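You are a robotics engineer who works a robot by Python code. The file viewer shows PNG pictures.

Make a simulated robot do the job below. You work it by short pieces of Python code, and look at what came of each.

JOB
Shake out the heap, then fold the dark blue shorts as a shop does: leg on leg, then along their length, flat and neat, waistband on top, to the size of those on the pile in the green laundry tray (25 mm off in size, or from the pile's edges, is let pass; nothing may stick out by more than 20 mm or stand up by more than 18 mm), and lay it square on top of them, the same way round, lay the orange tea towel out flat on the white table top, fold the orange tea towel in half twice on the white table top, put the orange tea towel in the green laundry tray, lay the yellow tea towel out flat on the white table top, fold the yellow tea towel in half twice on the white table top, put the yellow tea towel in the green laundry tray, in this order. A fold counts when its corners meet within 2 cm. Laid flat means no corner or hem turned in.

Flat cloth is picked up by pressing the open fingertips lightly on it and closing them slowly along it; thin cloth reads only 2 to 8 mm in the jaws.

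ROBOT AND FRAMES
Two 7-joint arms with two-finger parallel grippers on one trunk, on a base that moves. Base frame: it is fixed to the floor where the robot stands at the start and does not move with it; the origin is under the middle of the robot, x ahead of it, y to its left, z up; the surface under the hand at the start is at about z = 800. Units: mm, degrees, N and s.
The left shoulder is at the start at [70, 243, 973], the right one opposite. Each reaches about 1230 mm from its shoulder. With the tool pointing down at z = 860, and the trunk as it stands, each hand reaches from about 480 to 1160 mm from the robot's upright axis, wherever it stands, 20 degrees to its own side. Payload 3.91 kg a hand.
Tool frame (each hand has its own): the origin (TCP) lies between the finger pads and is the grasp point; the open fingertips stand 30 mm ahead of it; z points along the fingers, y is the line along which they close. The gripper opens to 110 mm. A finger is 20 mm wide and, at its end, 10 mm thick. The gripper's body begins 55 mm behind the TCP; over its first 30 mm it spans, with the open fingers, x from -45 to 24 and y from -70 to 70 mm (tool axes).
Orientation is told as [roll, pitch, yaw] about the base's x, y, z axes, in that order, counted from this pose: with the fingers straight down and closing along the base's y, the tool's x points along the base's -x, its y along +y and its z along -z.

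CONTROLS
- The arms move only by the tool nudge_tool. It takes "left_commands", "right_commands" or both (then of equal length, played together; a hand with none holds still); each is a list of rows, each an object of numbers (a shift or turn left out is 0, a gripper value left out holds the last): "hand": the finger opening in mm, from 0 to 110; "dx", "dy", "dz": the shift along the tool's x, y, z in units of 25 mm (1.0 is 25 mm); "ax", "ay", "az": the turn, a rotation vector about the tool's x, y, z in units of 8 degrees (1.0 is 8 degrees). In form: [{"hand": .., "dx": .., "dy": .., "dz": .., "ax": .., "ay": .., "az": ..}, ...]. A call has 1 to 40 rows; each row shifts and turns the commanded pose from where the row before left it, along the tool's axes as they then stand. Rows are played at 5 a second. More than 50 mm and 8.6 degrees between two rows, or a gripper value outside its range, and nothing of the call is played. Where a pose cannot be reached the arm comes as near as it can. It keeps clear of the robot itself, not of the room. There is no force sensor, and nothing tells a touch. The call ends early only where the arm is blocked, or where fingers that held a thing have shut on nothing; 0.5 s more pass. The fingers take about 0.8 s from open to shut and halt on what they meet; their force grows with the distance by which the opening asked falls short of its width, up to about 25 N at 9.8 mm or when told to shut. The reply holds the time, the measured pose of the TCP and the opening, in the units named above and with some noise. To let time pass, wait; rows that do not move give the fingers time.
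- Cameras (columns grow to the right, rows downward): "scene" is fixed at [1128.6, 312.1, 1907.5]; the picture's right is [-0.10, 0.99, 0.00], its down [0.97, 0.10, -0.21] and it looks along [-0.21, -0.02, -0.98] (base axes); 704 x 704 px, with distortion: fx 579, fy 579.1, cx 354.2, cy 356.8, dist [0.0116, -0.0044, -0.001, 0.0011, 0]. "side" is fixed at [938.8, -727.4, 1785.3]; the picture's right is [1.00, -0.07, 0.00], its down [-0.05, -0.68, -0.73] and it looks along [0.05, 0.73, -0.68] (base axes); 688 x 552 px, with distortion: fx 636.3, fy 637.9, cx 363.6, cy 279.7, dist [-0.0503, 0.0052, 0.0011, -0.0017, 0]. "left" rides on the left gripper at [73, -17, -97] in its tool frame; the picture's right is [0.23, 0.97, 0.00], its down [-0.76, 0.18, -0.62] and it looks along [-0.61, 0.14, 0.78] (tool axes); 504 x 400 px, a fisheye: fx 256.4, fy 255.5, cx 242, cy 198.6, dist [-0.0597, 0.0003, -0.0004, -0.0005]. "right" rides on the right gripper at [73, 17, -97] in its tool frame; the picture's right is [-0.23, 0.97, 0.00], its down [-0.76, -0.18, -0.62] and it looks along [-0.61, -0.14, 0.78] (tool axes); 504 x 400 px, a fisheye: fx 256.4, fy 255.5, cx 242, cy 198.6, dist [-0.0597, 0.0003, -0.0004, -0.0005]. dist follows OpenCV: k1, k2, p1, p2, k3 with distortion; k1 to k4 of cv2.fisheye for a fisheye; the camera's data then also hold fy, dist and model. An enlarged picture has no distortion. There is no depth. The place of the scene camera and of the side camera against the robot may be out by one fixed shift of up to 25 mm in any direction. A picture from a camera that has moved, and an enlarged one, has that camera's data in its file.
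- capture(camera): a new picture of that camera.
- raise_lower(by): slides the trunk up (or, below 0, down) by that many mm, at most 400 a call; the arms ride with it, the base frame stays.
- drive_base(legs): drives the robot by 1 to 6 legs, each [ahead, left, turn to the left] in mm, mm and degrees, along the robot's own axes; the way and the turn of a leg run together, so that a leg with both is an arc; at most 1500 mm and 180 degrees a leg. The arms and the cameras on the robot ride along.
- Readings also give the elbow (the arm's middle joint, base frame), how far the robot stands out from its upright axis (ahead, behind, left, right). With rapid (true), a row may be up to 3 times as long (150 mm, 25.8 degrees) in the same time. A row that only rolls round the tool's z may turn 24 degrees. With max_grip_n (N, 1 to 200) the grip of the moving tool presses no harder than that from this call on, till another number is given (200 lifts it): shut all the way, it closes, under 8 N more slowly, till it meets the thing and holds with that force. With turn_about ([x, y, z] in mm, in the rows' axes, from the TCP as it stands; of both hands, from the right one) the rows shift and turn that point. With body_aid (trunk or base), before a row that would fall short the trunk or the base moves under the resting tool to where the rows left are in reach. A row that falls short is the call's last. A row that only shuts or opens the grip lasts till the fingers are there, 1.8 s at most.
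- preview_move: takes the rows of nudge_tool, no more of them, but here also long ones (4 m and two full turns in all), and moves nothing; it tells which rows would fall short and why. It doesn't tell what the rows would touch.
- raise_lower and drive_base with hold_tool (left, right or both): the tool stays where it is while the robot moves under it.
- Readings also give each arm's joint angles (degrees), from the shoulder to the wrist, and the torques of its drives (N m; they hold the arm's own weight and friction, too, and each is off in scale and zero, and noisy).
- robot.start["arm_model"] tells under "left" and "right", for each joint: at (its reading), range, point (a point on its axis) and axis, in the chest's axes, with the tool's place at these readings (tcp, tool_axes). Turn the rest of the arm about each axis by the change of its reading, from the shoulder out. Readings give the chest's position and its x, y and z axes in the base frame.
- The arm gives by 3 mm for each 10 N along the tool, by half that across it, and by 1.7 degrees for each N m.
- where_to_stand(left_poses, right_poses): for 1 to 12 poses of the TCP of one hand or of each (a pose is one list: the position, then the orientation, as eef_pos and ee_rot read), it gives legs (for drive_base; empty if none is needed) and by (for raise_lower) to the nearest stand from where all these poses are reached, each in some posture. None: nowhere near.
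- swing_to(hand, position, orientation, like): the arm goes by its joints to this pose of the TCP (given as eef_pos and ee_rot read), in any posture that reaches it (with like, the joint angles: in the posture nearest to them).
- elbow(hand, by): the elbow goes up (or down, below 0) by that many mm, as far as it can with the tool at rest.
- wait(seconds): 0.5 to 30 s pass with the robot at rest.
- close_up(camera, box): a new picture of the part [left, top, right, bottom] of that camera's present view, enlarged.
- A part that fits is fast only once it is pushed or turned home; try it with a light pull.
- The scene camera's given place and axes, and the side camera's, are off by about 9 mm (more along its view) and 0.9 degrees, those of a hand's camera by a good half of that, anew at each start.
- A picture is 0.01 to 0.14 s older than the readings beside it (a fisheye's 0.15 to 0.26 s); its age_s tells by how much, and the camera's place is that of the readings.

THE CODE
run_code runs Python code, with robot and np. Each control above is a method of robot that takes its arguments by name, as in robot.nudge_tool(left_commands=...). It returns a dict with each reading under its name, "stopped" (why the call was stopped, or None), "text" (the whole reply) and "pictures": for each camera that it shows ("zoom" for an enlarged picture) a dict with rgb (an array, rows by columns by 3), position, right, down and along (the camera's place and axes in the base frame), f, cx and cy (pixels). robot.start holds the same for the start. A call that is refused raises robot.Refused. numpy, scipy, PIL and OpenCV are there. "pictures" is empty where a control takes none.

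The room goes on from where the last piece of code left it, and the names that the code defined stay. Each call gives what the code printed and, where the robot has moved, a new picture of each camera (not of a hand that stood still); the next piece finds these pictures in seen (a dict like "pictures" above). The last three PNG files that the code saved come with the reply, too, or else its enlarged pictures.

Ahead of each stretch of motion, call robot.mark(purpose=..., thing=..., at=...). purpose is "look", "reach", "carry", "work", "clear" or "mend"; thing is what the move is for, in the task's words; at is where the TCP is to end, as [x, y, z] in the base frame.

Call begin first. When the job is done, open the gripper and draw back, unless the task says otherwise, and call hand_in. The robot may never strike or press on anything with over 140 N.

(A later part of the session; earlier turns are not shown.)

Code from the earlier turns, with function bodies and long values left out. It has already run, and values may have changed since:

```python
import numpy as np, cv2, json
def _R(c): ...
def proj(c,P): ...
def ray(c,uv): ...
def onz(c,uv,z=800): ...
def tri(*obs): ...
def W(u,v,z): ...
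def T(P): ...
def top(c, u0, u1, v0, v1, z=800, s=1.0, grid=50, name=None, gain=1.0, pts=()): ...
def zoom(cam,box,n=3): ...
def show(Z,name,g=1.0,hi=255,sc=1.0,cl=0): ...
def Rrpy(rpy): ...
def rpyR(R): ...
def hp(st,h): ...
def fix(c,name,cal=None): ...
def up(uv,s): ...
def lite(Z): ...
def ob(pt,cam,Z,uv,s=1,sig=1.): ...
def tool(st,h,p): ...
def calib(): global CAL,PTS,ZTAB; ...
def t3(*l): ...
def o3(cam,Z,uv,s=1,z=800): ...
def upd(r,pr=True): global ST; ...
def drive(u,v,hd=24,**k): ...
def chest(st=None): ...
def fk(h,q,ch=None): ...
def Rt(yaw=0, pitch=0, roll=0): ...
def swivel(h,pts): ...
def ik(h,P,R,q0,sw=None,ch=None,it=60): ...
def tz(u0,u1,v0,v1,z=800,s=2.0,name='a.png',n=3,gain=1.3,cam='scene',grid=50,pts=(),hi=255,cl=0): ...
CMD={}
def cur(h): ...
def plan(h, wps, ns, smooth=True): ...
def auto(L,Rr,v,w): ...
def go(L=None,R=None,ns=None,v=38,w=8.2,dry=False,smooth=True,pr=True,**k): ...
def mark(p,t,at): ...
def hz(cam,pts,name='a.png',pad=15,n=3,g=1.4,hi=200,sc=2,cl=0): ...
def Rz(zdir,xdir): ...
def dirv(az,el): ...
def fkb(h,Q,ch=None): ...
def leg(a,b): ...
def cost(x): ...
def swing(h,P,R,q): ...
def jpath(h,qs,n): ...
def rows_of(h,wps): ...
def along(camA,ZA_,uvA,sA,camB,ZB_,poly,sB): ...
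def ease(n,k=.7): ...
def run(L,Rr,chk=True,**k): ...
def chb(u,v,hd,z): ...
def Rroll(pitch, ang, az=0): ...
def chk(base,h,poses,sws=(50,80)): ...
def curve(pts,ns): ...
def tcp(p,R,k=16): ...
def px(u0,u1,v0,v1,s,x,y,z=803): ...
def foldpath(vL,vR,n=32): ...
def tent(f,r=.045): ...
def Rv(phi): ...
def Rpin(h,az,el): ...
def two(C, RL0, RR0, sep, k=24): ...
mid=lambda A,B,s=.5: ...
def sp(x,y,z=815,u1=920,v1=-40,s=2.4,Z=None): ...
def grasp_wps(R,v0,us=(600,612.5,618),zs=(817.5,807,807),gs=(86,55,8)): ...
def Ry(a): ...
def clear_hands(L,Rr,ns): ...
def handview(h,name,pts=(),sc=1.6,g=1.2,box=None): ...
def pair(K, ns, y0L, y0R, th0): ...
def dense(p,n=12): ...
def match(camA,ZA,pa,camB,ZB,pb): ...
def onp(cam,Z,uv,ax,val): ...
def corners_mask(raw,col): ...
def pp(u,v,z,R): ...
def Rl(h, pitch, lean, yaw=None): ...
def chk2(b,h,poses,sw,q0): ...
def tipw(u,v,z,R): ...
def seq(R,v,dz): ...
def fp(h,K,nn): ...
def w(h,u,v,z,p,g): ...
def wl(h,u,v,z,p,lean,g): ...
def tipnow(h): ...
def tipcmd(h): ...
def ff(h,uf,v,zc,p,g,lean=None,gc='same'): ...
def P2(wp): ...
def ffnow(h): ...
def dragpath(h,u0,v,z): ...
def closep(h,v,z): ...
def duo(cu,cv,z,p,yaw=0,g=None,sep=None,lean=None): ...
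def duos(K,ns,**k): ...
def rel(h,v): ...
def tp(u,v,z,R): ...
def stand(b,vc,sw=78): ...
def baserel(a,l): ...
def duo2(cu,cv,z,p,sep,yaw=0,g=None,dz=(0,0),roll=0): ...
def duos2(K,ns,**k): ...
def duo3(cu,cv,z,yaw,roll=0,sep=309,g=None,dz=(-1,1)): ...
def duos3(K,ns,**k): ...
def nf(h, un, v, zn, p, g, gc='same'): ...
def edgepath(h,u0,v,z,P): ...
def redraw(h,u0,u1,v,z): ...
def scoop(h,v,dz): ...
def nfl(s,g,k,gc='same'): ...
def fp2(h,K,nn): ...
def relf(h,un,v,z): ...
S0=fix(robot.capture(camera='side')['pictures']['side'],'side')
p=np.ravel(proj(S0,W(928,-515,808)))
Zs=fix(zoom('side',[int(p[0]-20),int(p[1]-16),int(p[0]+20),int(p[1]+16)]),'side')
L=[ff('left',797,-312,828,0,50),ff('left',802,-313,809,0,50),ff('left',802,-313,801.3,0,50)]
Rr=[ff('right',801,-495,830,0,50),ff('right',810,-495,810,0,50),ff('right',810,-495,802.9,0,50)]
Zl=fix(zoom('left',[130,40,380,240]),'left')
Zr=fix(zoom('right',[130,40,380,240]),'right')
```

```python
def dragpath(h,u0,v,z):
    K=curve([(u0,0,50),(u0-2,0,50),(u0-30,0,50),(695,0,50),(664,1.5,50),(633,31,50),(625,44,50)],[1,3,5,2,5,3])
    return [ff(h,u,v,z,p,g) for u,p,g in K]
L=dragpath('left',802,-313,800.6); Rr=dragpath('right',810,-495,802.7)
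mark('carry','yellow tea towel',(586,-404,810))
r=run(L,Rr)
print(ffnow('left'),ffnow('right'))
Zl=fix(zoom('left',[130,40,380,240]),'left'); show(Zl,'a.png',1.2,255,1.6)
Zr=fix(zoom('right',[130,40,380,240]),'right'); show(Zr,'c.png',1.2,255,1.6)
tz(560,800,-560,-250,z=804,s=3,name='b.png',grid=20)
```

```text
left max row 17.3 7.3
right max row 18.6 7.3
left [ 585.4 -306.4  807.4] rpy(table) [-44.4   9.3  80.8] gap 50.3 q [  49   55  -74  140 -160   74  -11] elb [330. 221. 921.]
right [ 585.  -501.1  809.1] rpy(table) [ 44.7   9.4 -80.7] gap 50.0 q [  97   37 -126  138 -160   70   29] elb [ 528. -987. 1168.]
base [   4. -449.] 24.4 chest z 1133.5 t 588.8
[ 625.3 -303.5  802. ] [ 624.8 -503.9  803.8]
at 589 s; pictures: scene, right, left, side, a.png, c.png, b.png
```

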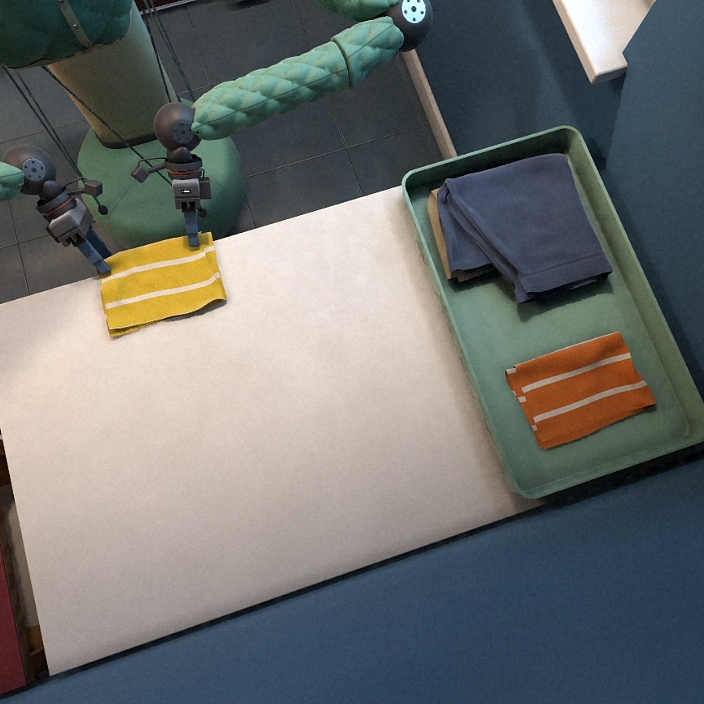

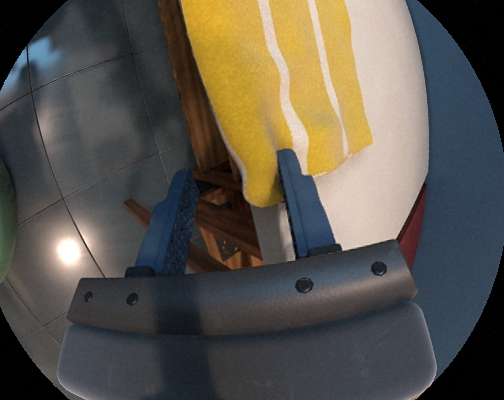

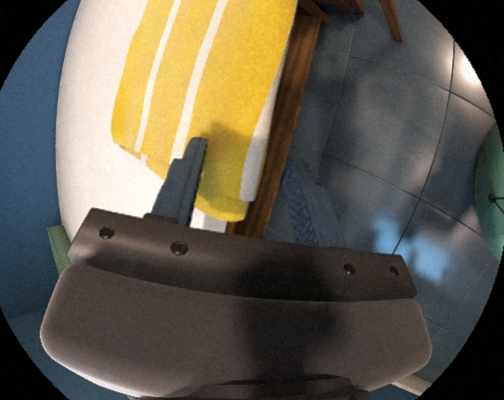

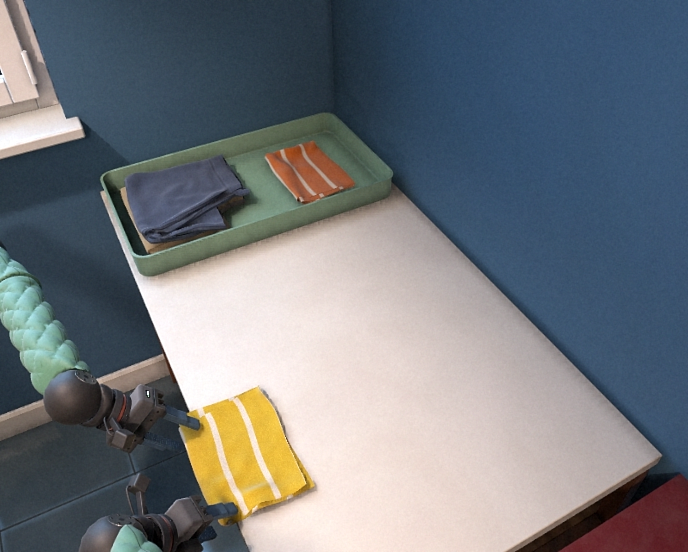

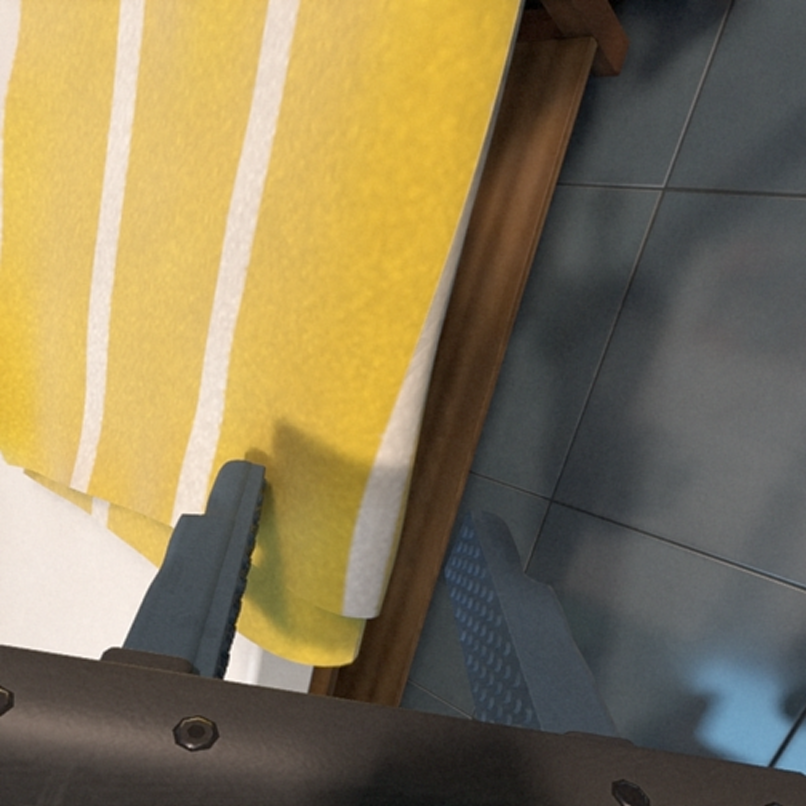

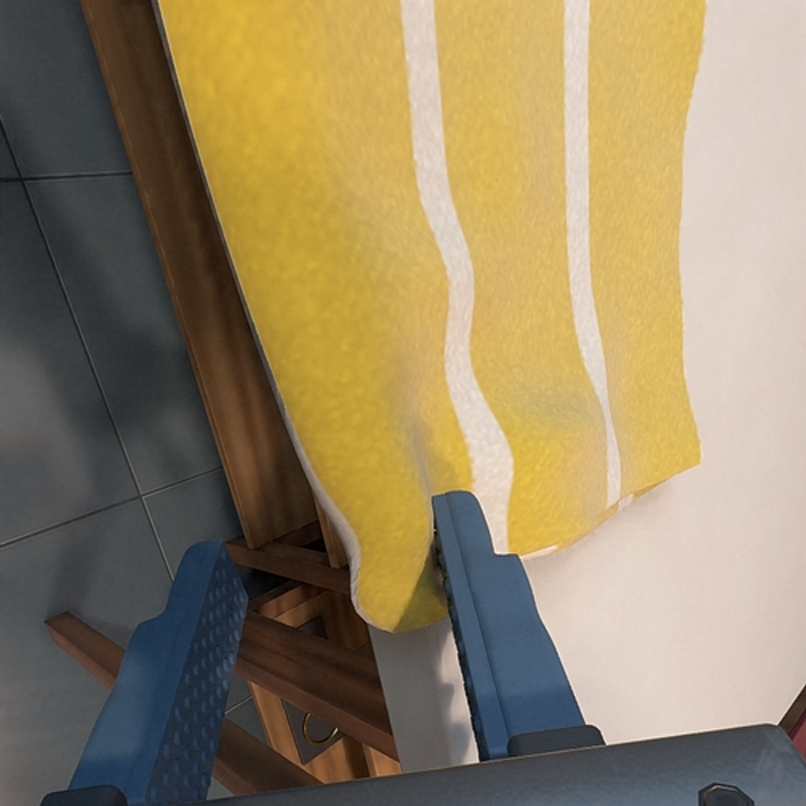

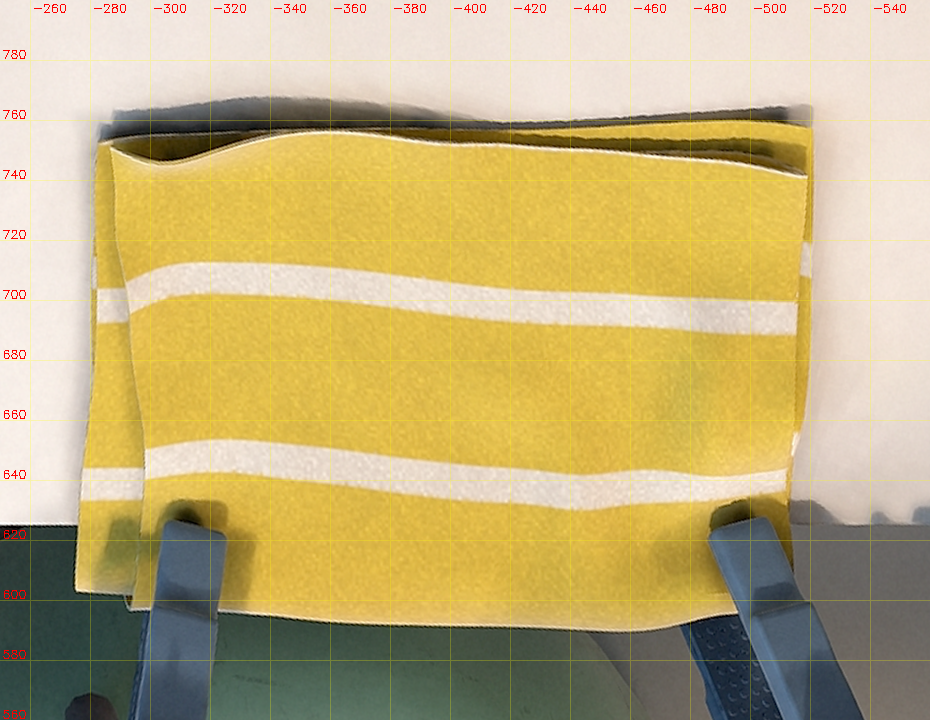

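```python
P=[(594,772,53),(603,773.5,54),(610,775,52),(611.5,779,46),(611.5,784,39),(612.5,789,32),(614,794,24),(616,798.5,17),(618,801.5,11),(619,803,7),(619,803,6)]
L=[nf('left',u,-313,z-1,44,g) for u,z,g in P]; L[-1]=(L[-1][0],L[-1][1],0)
gs=[46,42,37,32,27,22,17,13,9,6,6]
Rr=[ff('right',625-1.5*i/10,-495,802.7+2.5*i/10,44,g) for i,g in enumerate(gs)]; Rr[-1]=(Rr[-1][0],Rr[-1][1],0)
mark('reach','yellow tea towel',(600,-404,826))
r=run(L,Rr)
print(tipnow('left'),tipnow('right'))
Zl=fix(zoom('left',[160,70,340,240]),'left'); show(Zl,'a.png',1.2,255,1.6)
Zr=fix(zoom('right',[150,80,330,250]),'right'); show(Zr,'c.png',1.2,255,1.6)
tz(560,800,-560,-250,z=804,s=3,name='b.png',grid=20)
```

```text
left max row 9.5 0.0
right max row 2.6 0.0
left [ 601.5 -306.4  826.3] rpy(table) [-44.4   9.1  80.8] gap 14.8 q [  52   55  -74  139 -156   74  -12] elb [343. 219. 932.]
right [ 599.7 -500.8  827.2] rpy(table) [ 44.8   9.1 -81. ] gap 11.8 q [  99   37 -125  138 -157   69   28] elb [ 526. -988. 1186.]
base [   4. -449.] 24.4 chest z 1133.2 t 591.8
[ 621.6 -313.1  805.1] [ 620.1 -494.2  806.2]
at 592 s; pictures: scene, right, left, side, a.png, c.png, b.png
```

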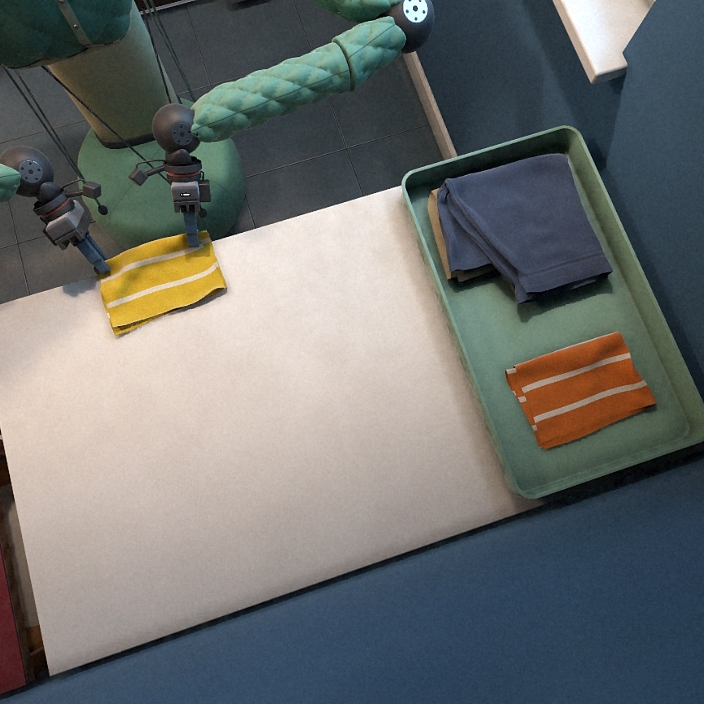

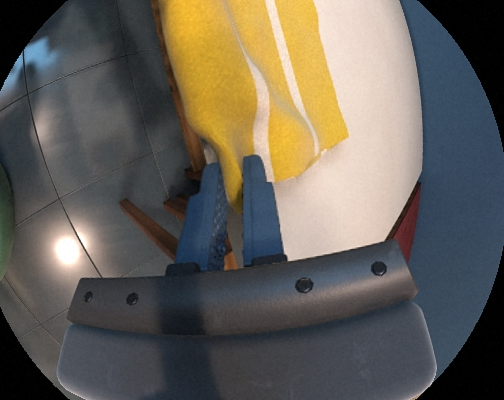

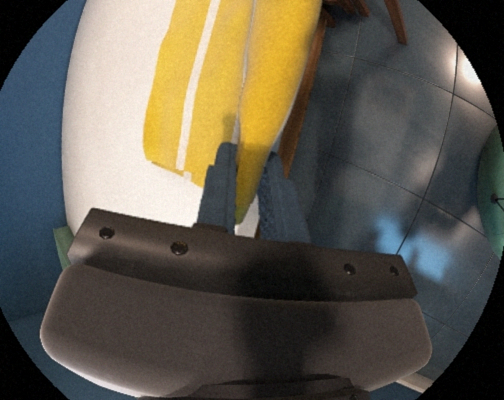

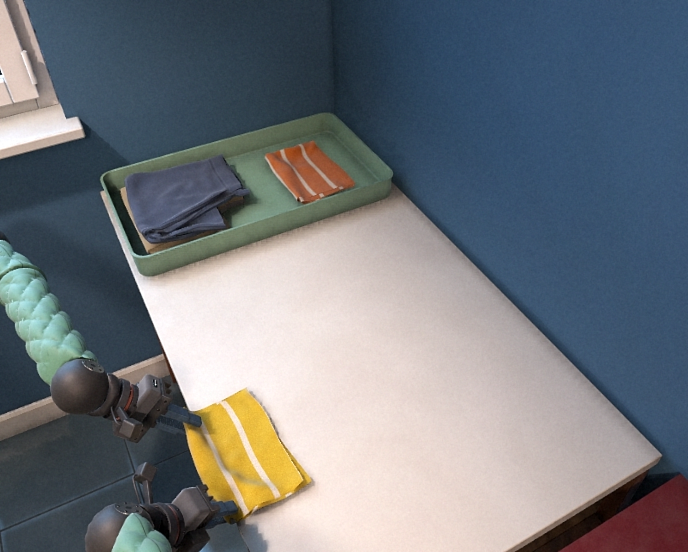

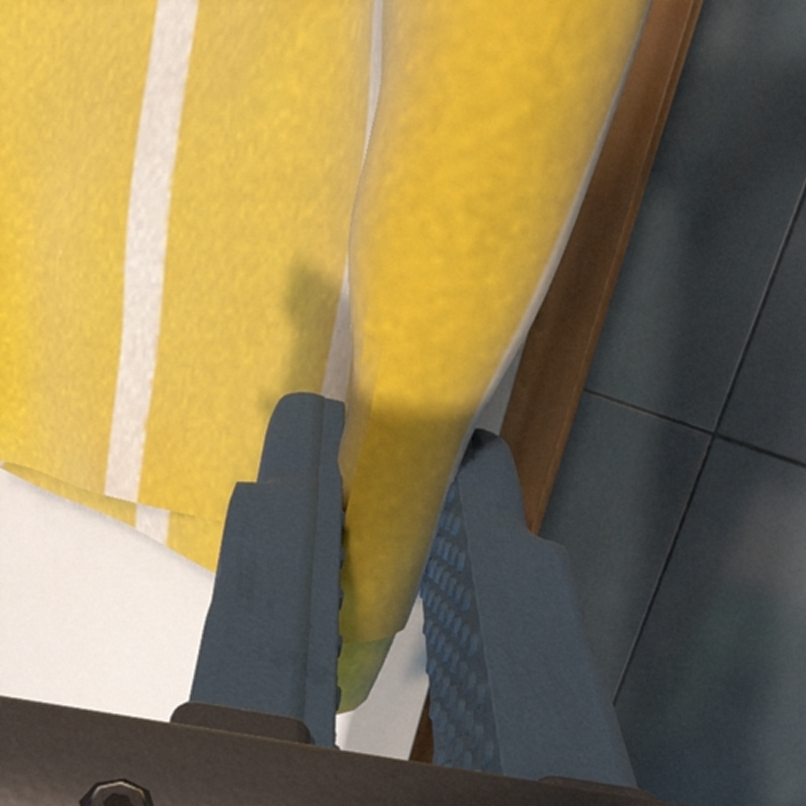

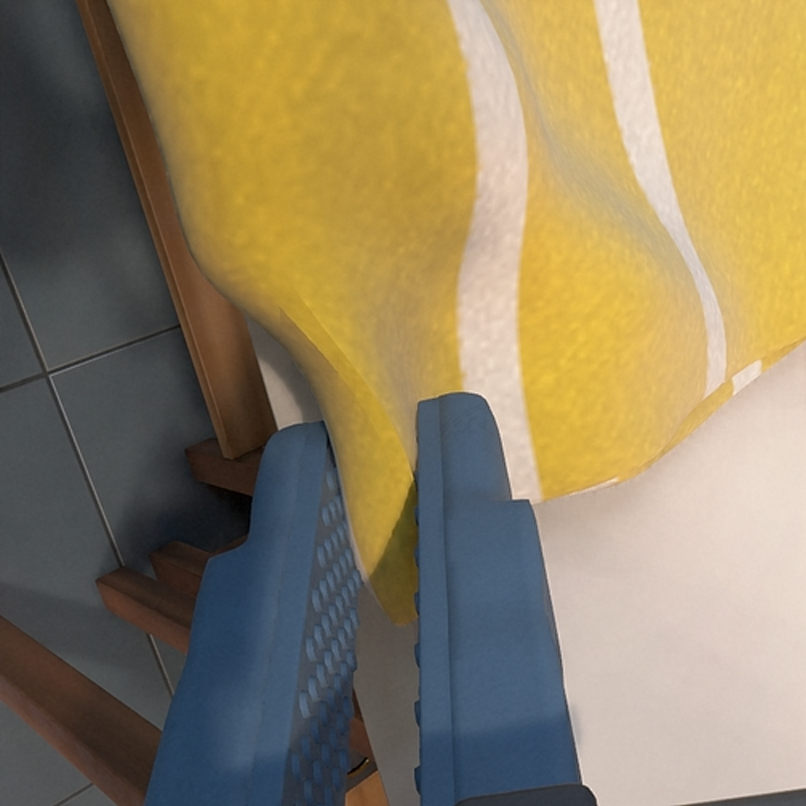

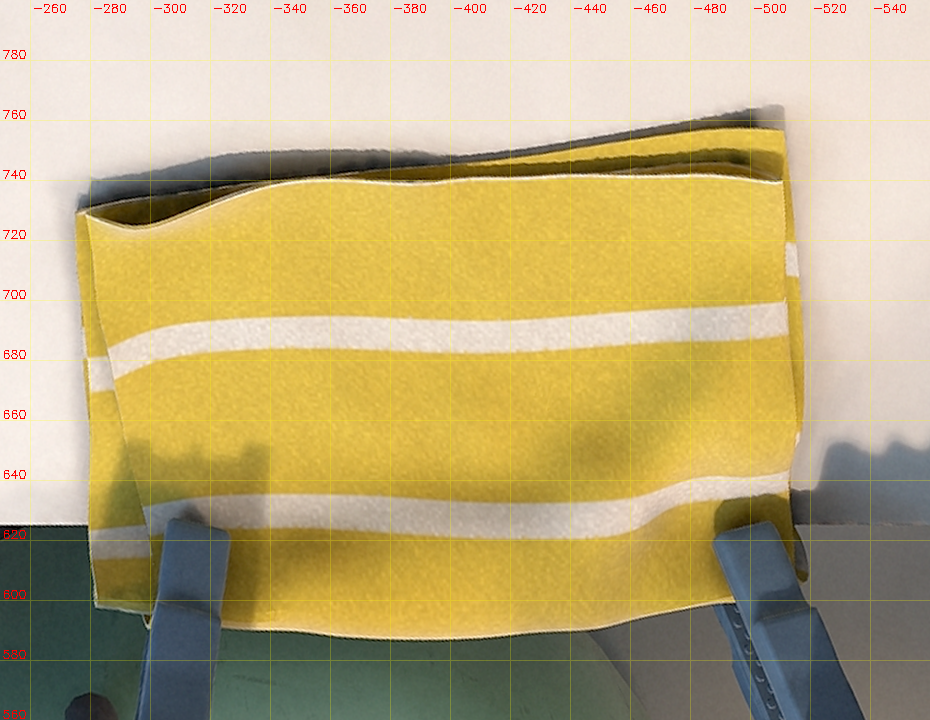

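```python
tl=tipcmd('left'); tr=tipcmd('right'); print(tl,tr)
SEP=float(tl[1]-tr[1]); c=(tl+tr)/2
K=[(c[0],c[1],c[2],44,0),(c[0]+5,c[1],826,41,0),(664,c[1]+2,900,30,0),(750,c[1]+20,958,24,-6),(905,-320,968,22,-20),(1049,-252,968,22,-29.6)]
L,Rr=duos(K,[2,4,4,5,6])
mark('carry','yellow tea towel',(1100,308,866))
r=run(L,Rr)
S0=fix(robot.capture(camera='side')['pictures']['side'],'side')
p=np.ravel(proj(S0,W(1060,-250,900)))
Zs=fix(zoom('side',[int(p[0]-90),int(p[1]-90),int(p[0]+90),int(p[1]+70)],1),'side'); show(Zs,'a.png',1.2,255,1.3)
Zl=fix(zoom('left',[160,40,340,220],1),'left'); show(Zl,'b.png',1.4,255,1.6)
```

```text
[ 621.2 -313.   804.1] [ 619.8 -495.   804.7]
left max row 41.4 3.2
right max row 32.8 3.2
left [1088.8 -161.8  993.6] rpy(table) [-22.3  12.1  55.5] gap 14.4 q [  82   28  -62   51  -94   84 -103] elb [ 560.   26. 1078.]
right [ 992.2 -330.7  995.2] rpy(table) [  22.5   12.1 -114.8] gap 11.8 q [ 107    8 -114   70  -89   63    2] elb [ 597. -725. 1280.]
base [   4. -449.] 24.4 chest z 1132.8 t 597.2
at 598 s; pictures: scene, right, left, side, a.png, b.png
```

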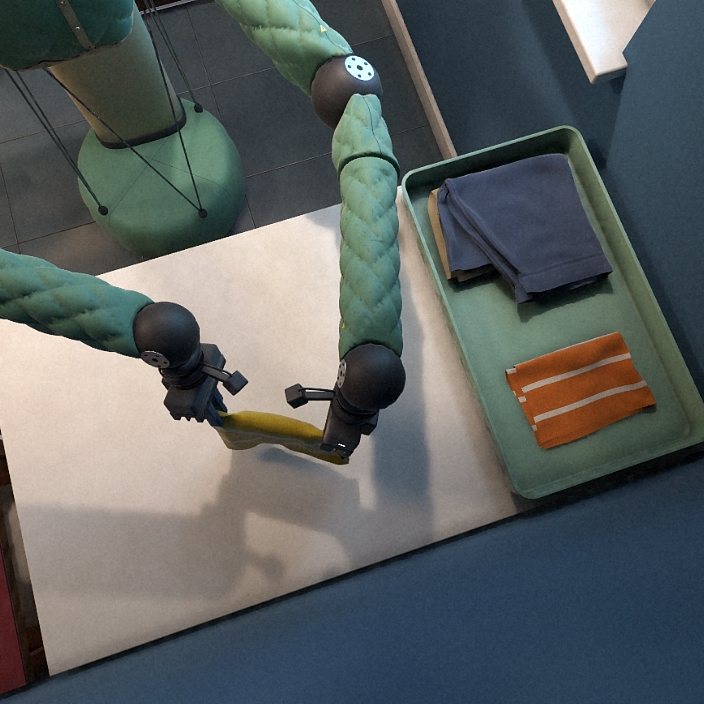

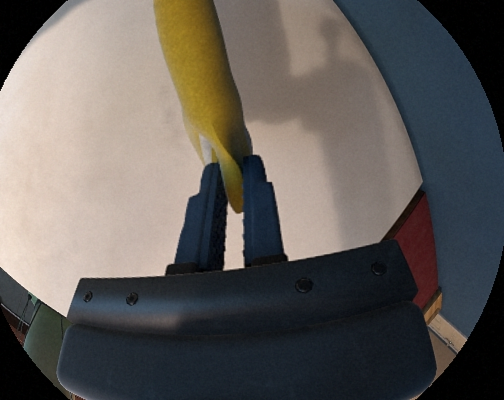

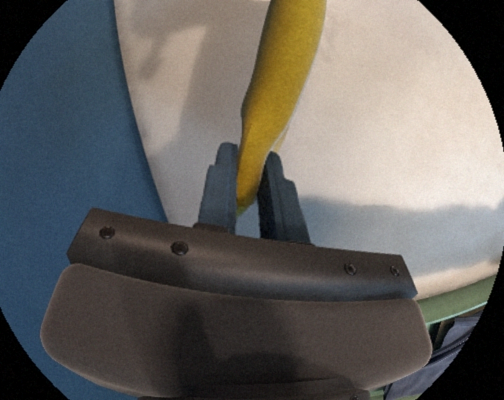

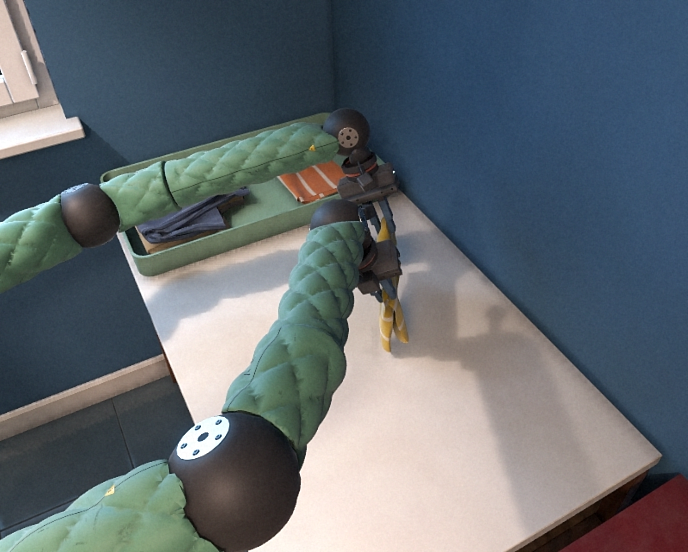

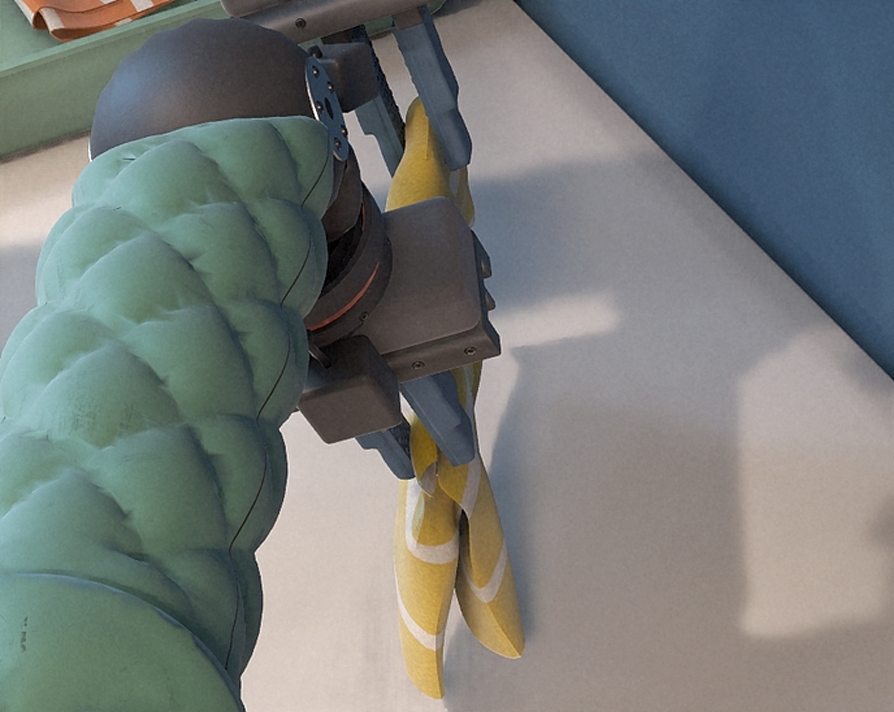

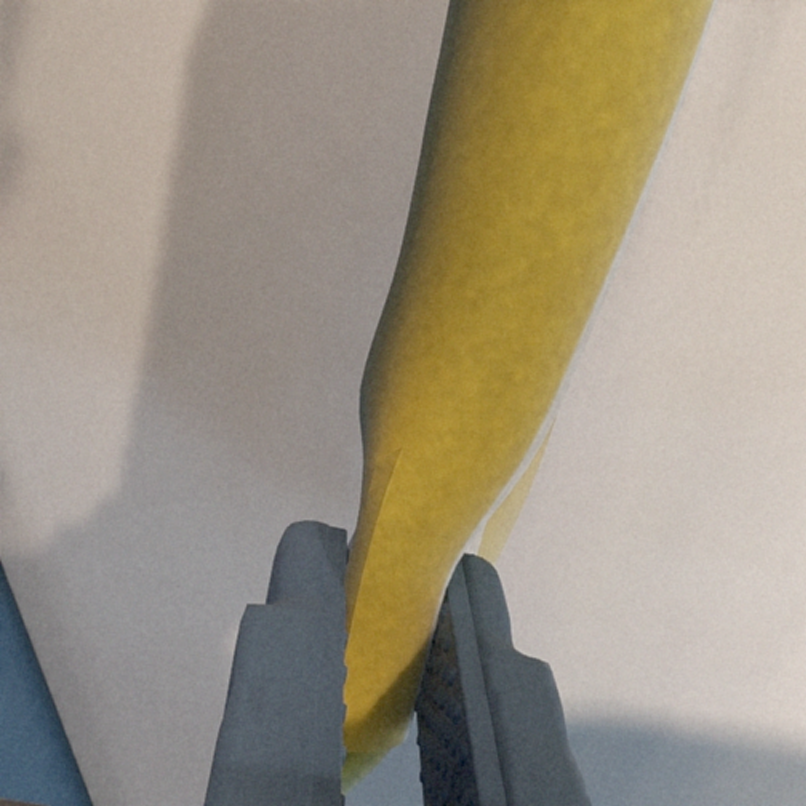

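```python
r=upd(robot.raise_lower(by=115),False)
r=drive(283,-286,47.7); CMD.clear()
print(tipnow('left'),tipnow('right'))
tz(1000,1330,140,540,z=812,s=2.2,name='b.png',grid=20,gain=1.7)
Zl=fix(zoom('left',[120,0,380,240],1),'left'); show(Zl,'a.png',1.6,255,1.6)
Zr=fix(zoom('right',[120,0,380,240],1),'right'); show(Zr,'c.png',1.6,255,1.6)
```

```text
left [1178.5  391.9 1108.9] rpy(table) [-22.3  12.   77.9] gap 14.4 q [  82   28  -62   52  -94   84 -103] elb [ 616.  365. 1193.]
right [1153.4  199.4 1110.5] rpy(table) [ 22.5  12.1 -92.4] gap 11.8 q [ 108    8 -115   70  -89   62    2] elb [ 936. -316. 1398.]
base [ 285. -288.] 46.8 chest z 1247.4 t 605.7
[1188.4  383.8 1081.8] [1165.1  204.7 1083.4]
at 607 s; pictures: scene, right, left, side, b.png, a.png, c.png
```

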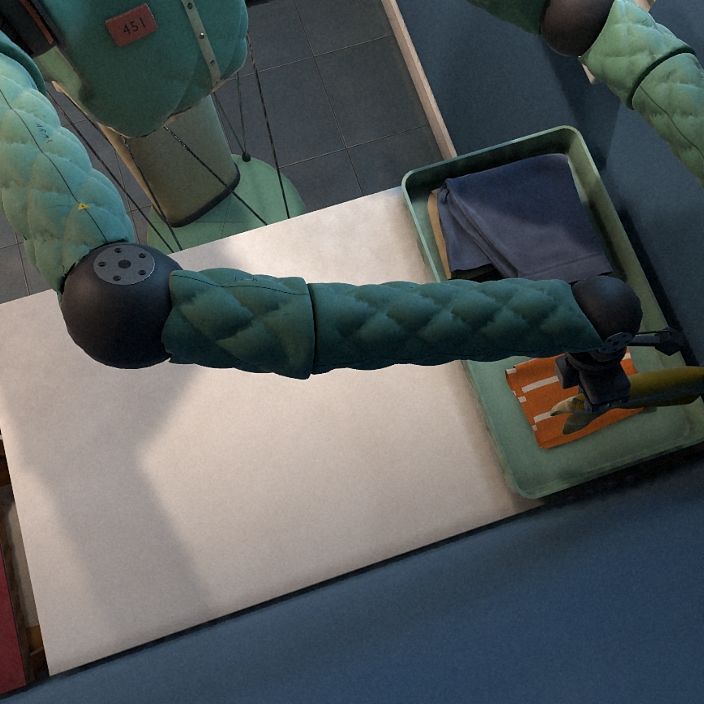

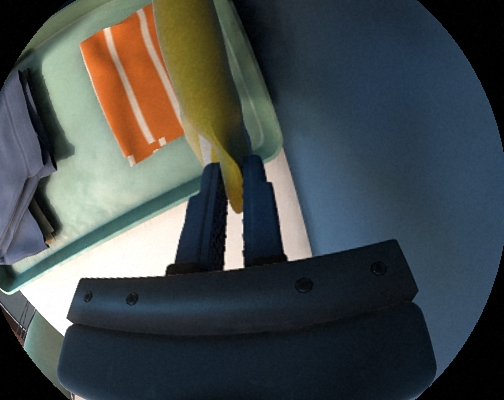

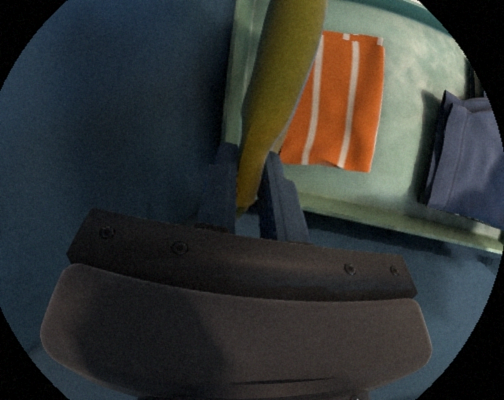

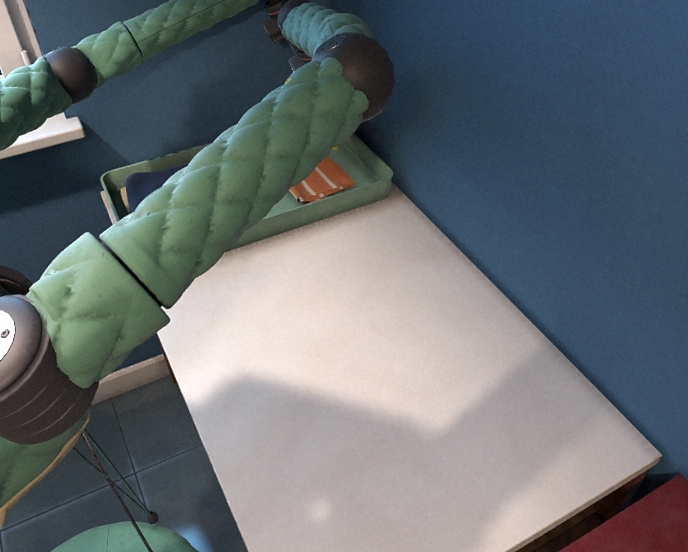

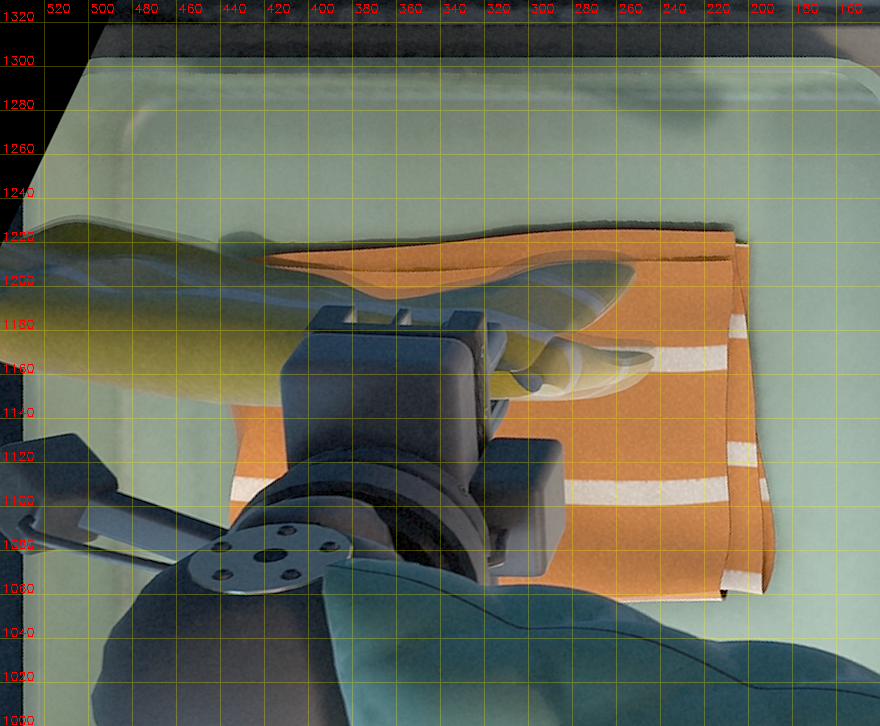

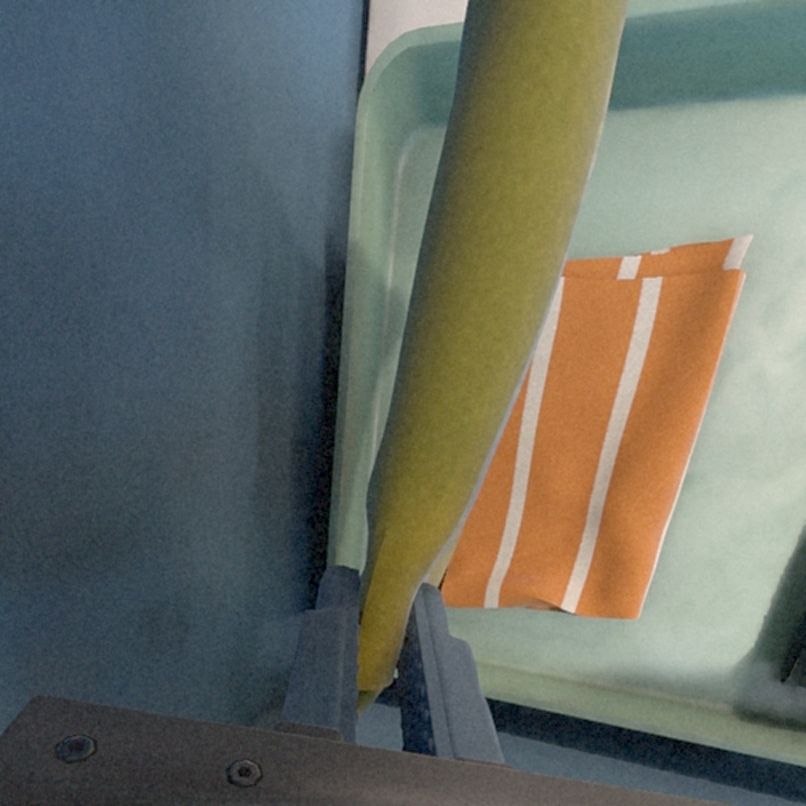

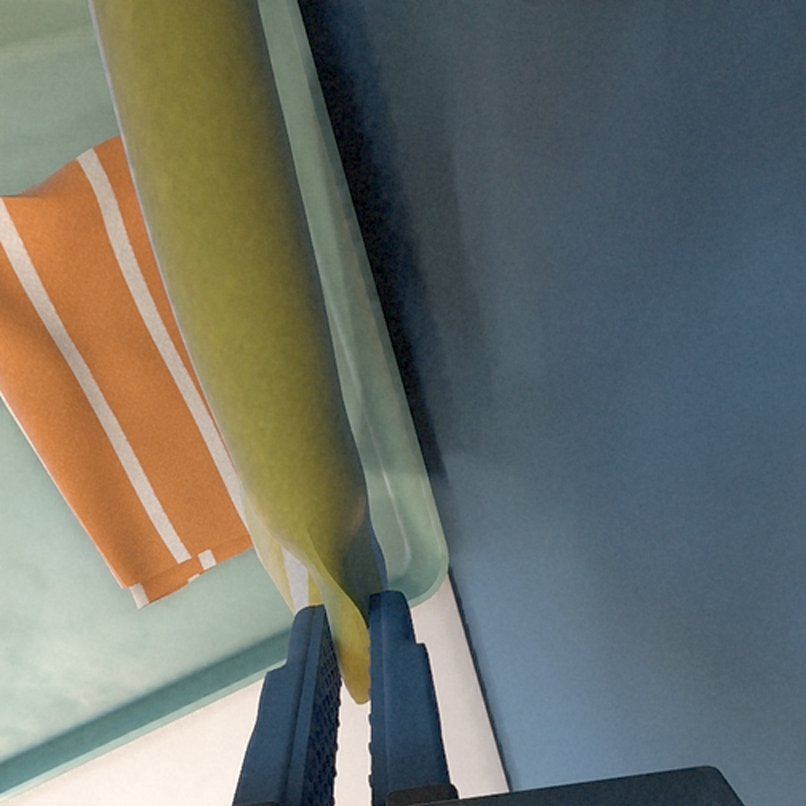

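```python
tl=tipnow('left'); tr=tipnow('right'); c=(tl+tr)/2; SEP=float(np.linalg.norm((tl-tr)[:2])); y0=-np.degrees(np.arctan2(tl[0]-tr[0],tl[1]-tr[1])); print(c,SEP,y0)
K=[(c[0],c[1],c[2],22,y0,0),(1230,306,990,26,-5,8),(1234,308,952,28,-4,12),(1203,308,922,24,-4.5,10),(1155,308,878,15,-5.5,5),(1119,308,848,9,-6.3,1),(1103,308,837,6,-6.3,0)]
L=[];Rr=[]
for u,v,z,p,y,dz in curve(K,[6,3,3,4,4,3]):
    a,b=duo(u,v,z,p,y); L.append((a[0]-[0,0,dz/2],a[1],None)); Rr.append((b[0]+[0,0,dz/2],b[1],None))
r=run(L,Rr)
print(tipnow('left'),tipnow('right'))
tz(1000,1310,140,500,z=818,s=2.5,name='b.png',grid=20,gain=1.8)
Zl=fix(zoom('left',[20,20,400,260]),'left'); show(Zl,'a.png',1.6,255,1.6)
Zr=fix(zoom('right',[130,20,490,260]),'right'); show(Zr,'c.png',1.6,255,1.6)
```

```text
[1176.75  294.25 1082.6 ] 180.6092467178799 -7.412260141436079
left max row 21.1 2.5
right max row 22.1 2.5
left [1110.   404.2  865.6] rpy(table) [-6.2 13.3 82.5] gap 14.4 q [  71   30  -69   50  -96   84 -103] elb [ 591.  363. 1099.]
right [1088.1  211.6  866.5] rpy(table) [  6.3  13.  -94.6] gap 11.8 q [  91    6 -114   67  -87   55    1] elb [ 951. -294. 1241.]
base [ 285. -289.] 46.8 chest z 1247.7 t 612.8
[1112.3  397.   836.6] [1092.   218.   837.4]
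at 613 s; pictures: scene, right, left, side, b.png, a.png, c.png
```

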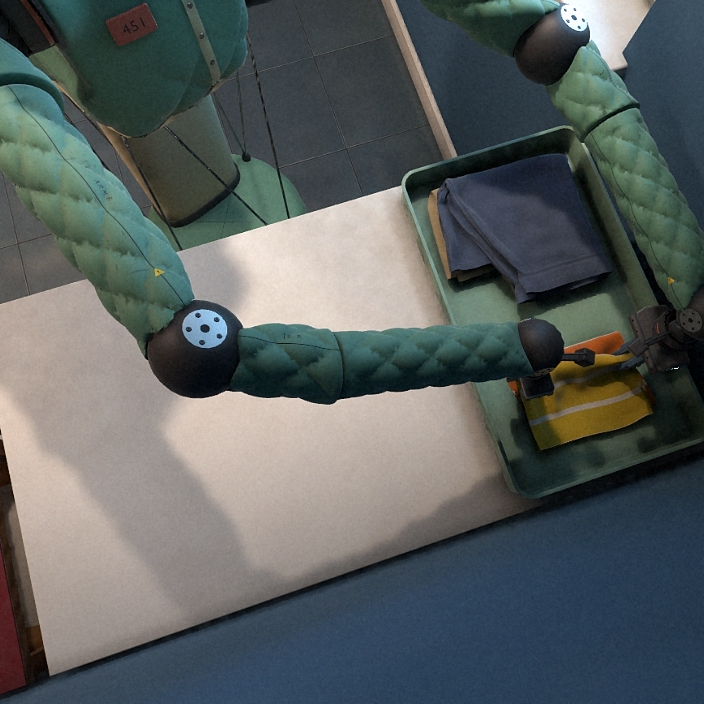

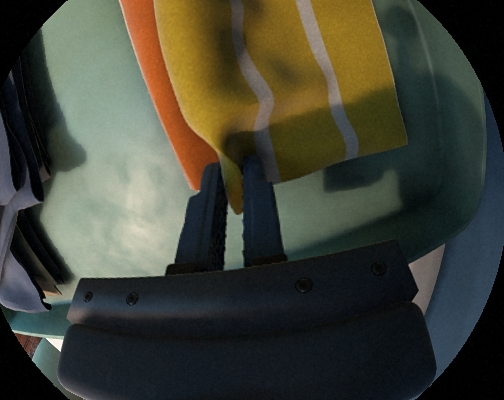

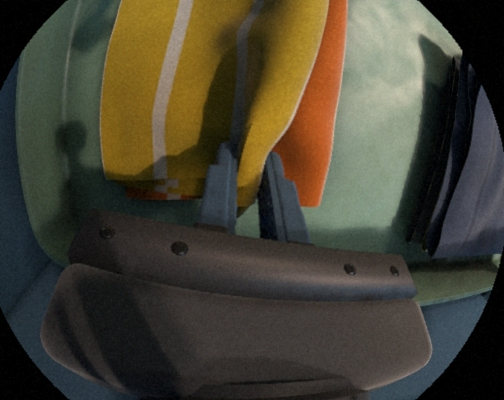

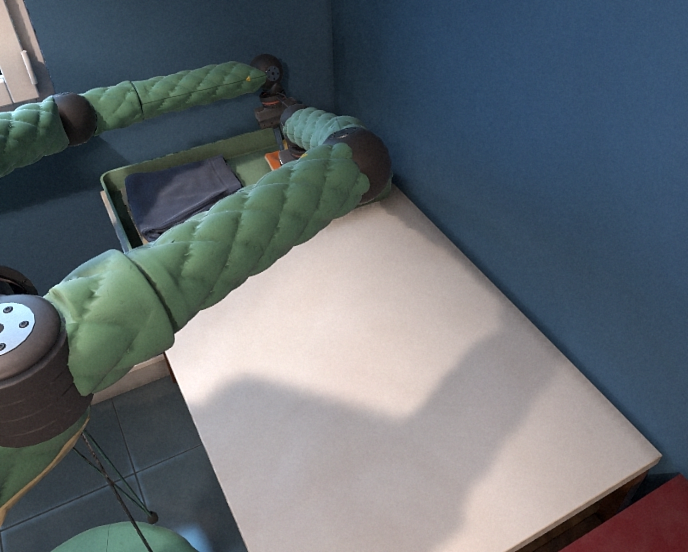

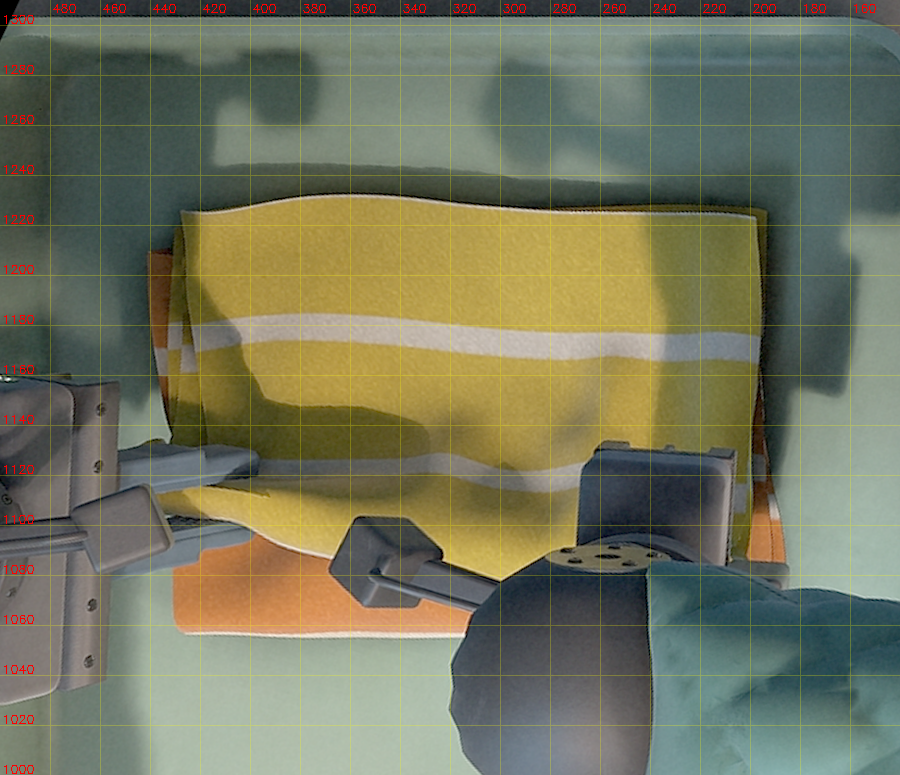

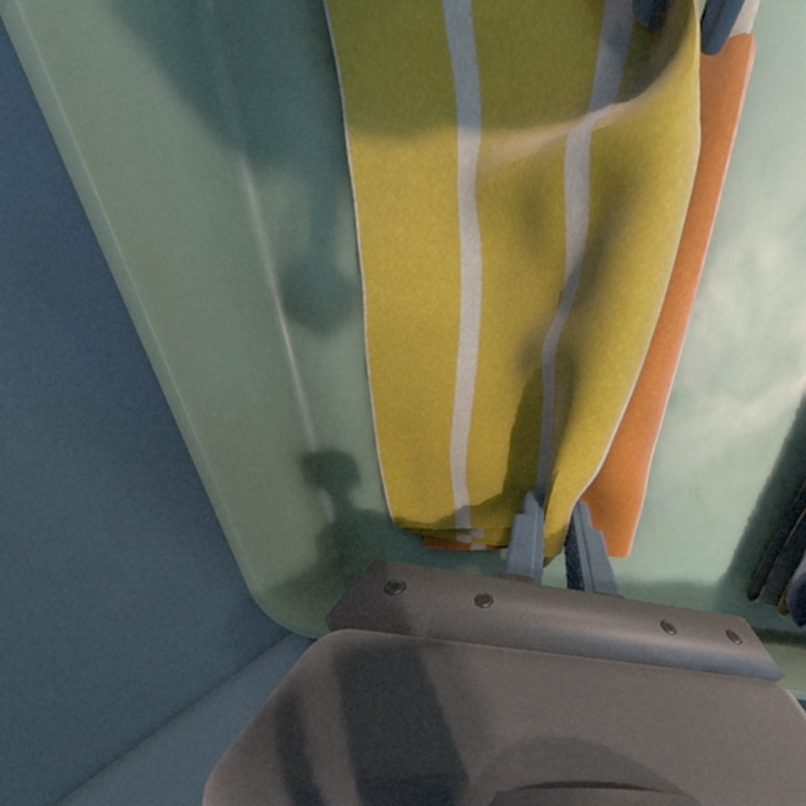

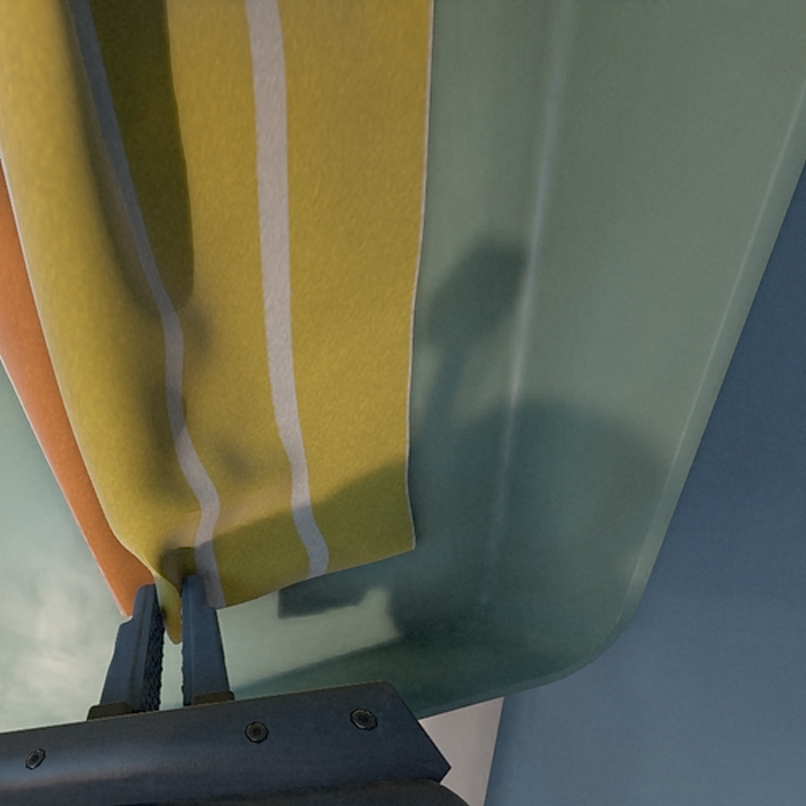

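```python
Zl=fix(zoom('left',[80,150,240,230]),'left'); show(Zl,'a.png',1.8,255,1.8)
L,Rr=duos([(1103,308,837,6,-6.3),(1098,308,843,32,-6.3)],[5])
r=run(L,Rr)
print(tipnow('left'),tipnow('right'))
tz(1100,1260,370,470,z=818,s=6,name='b.png',grid=10,gain=1.9)
tz(1000,1310,140,500,z=818,s=2.5,name='c.png',grid=20,gain=1.8)
```

```text
left max row 3.7 5.2
right max row 3.7 5.2
STOPPED stopped in row 5 (left hand): the arm was blocked; the commanded pose is now the measured one
left [1095.6  404.3  870.8] rpy(table) [-28.3  11.4  77.6] gap 14.4 q [  63   38  -63   66  -95   64 -104] elb [ 506.  408. 1062.]
right [1074.   212.5  868.9] rpy(table) [ 28.4  11.5 -89.8] gap 10.7 q [  98    1 -126   76 -109   52   24] elb [ 933. -258. 1297.]
base [ 285. -289.] 46.8 chest z 1246.5 t 614.6
time: 614.6
left_eef_pos: [836.4, 815.0, 870.8]
left_ee_rot: [-28.3, 11.4, 101.6]
left_finger_gap: 14.4
left_joint angles: [63.1, 38.5, -62.6, 65.6, -95.3, 64.5, -104.5]
left_joint torques: [46.95, 9.42, 13.94, 4.48, 0.01, -0.26, -0.04]
left_elbow: [296.0, 578.0, 1062.0]
right_eef_pos: [894.7, 631.0, 868.9]
right_ee_rot: [28.4, 11.5, -65.8]
right_finger_gap: 10.7
right_joint angles: [97.6, 1.3, -126.0, 75.7, -108.9, 52.1, 24.1]
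right_joint torques: [62.97, 4.2, 12.96, -5.78, -0.46, 0.34, 0.11]
right_elbow: [957.0, 144.0, 1297.0]
left joints allow a turn about the tool's z of: [60.0, -280.0]
right joints allow a turn about the tool's z of: [180.0, -190.0]
trunk travel left (down, up): [-692.0
[1108.3  396.2  844.9] [1088.3  217.9  843. ]
at 615 s; pictures: scene, right, left, side, a.png, b.png, c.png
```

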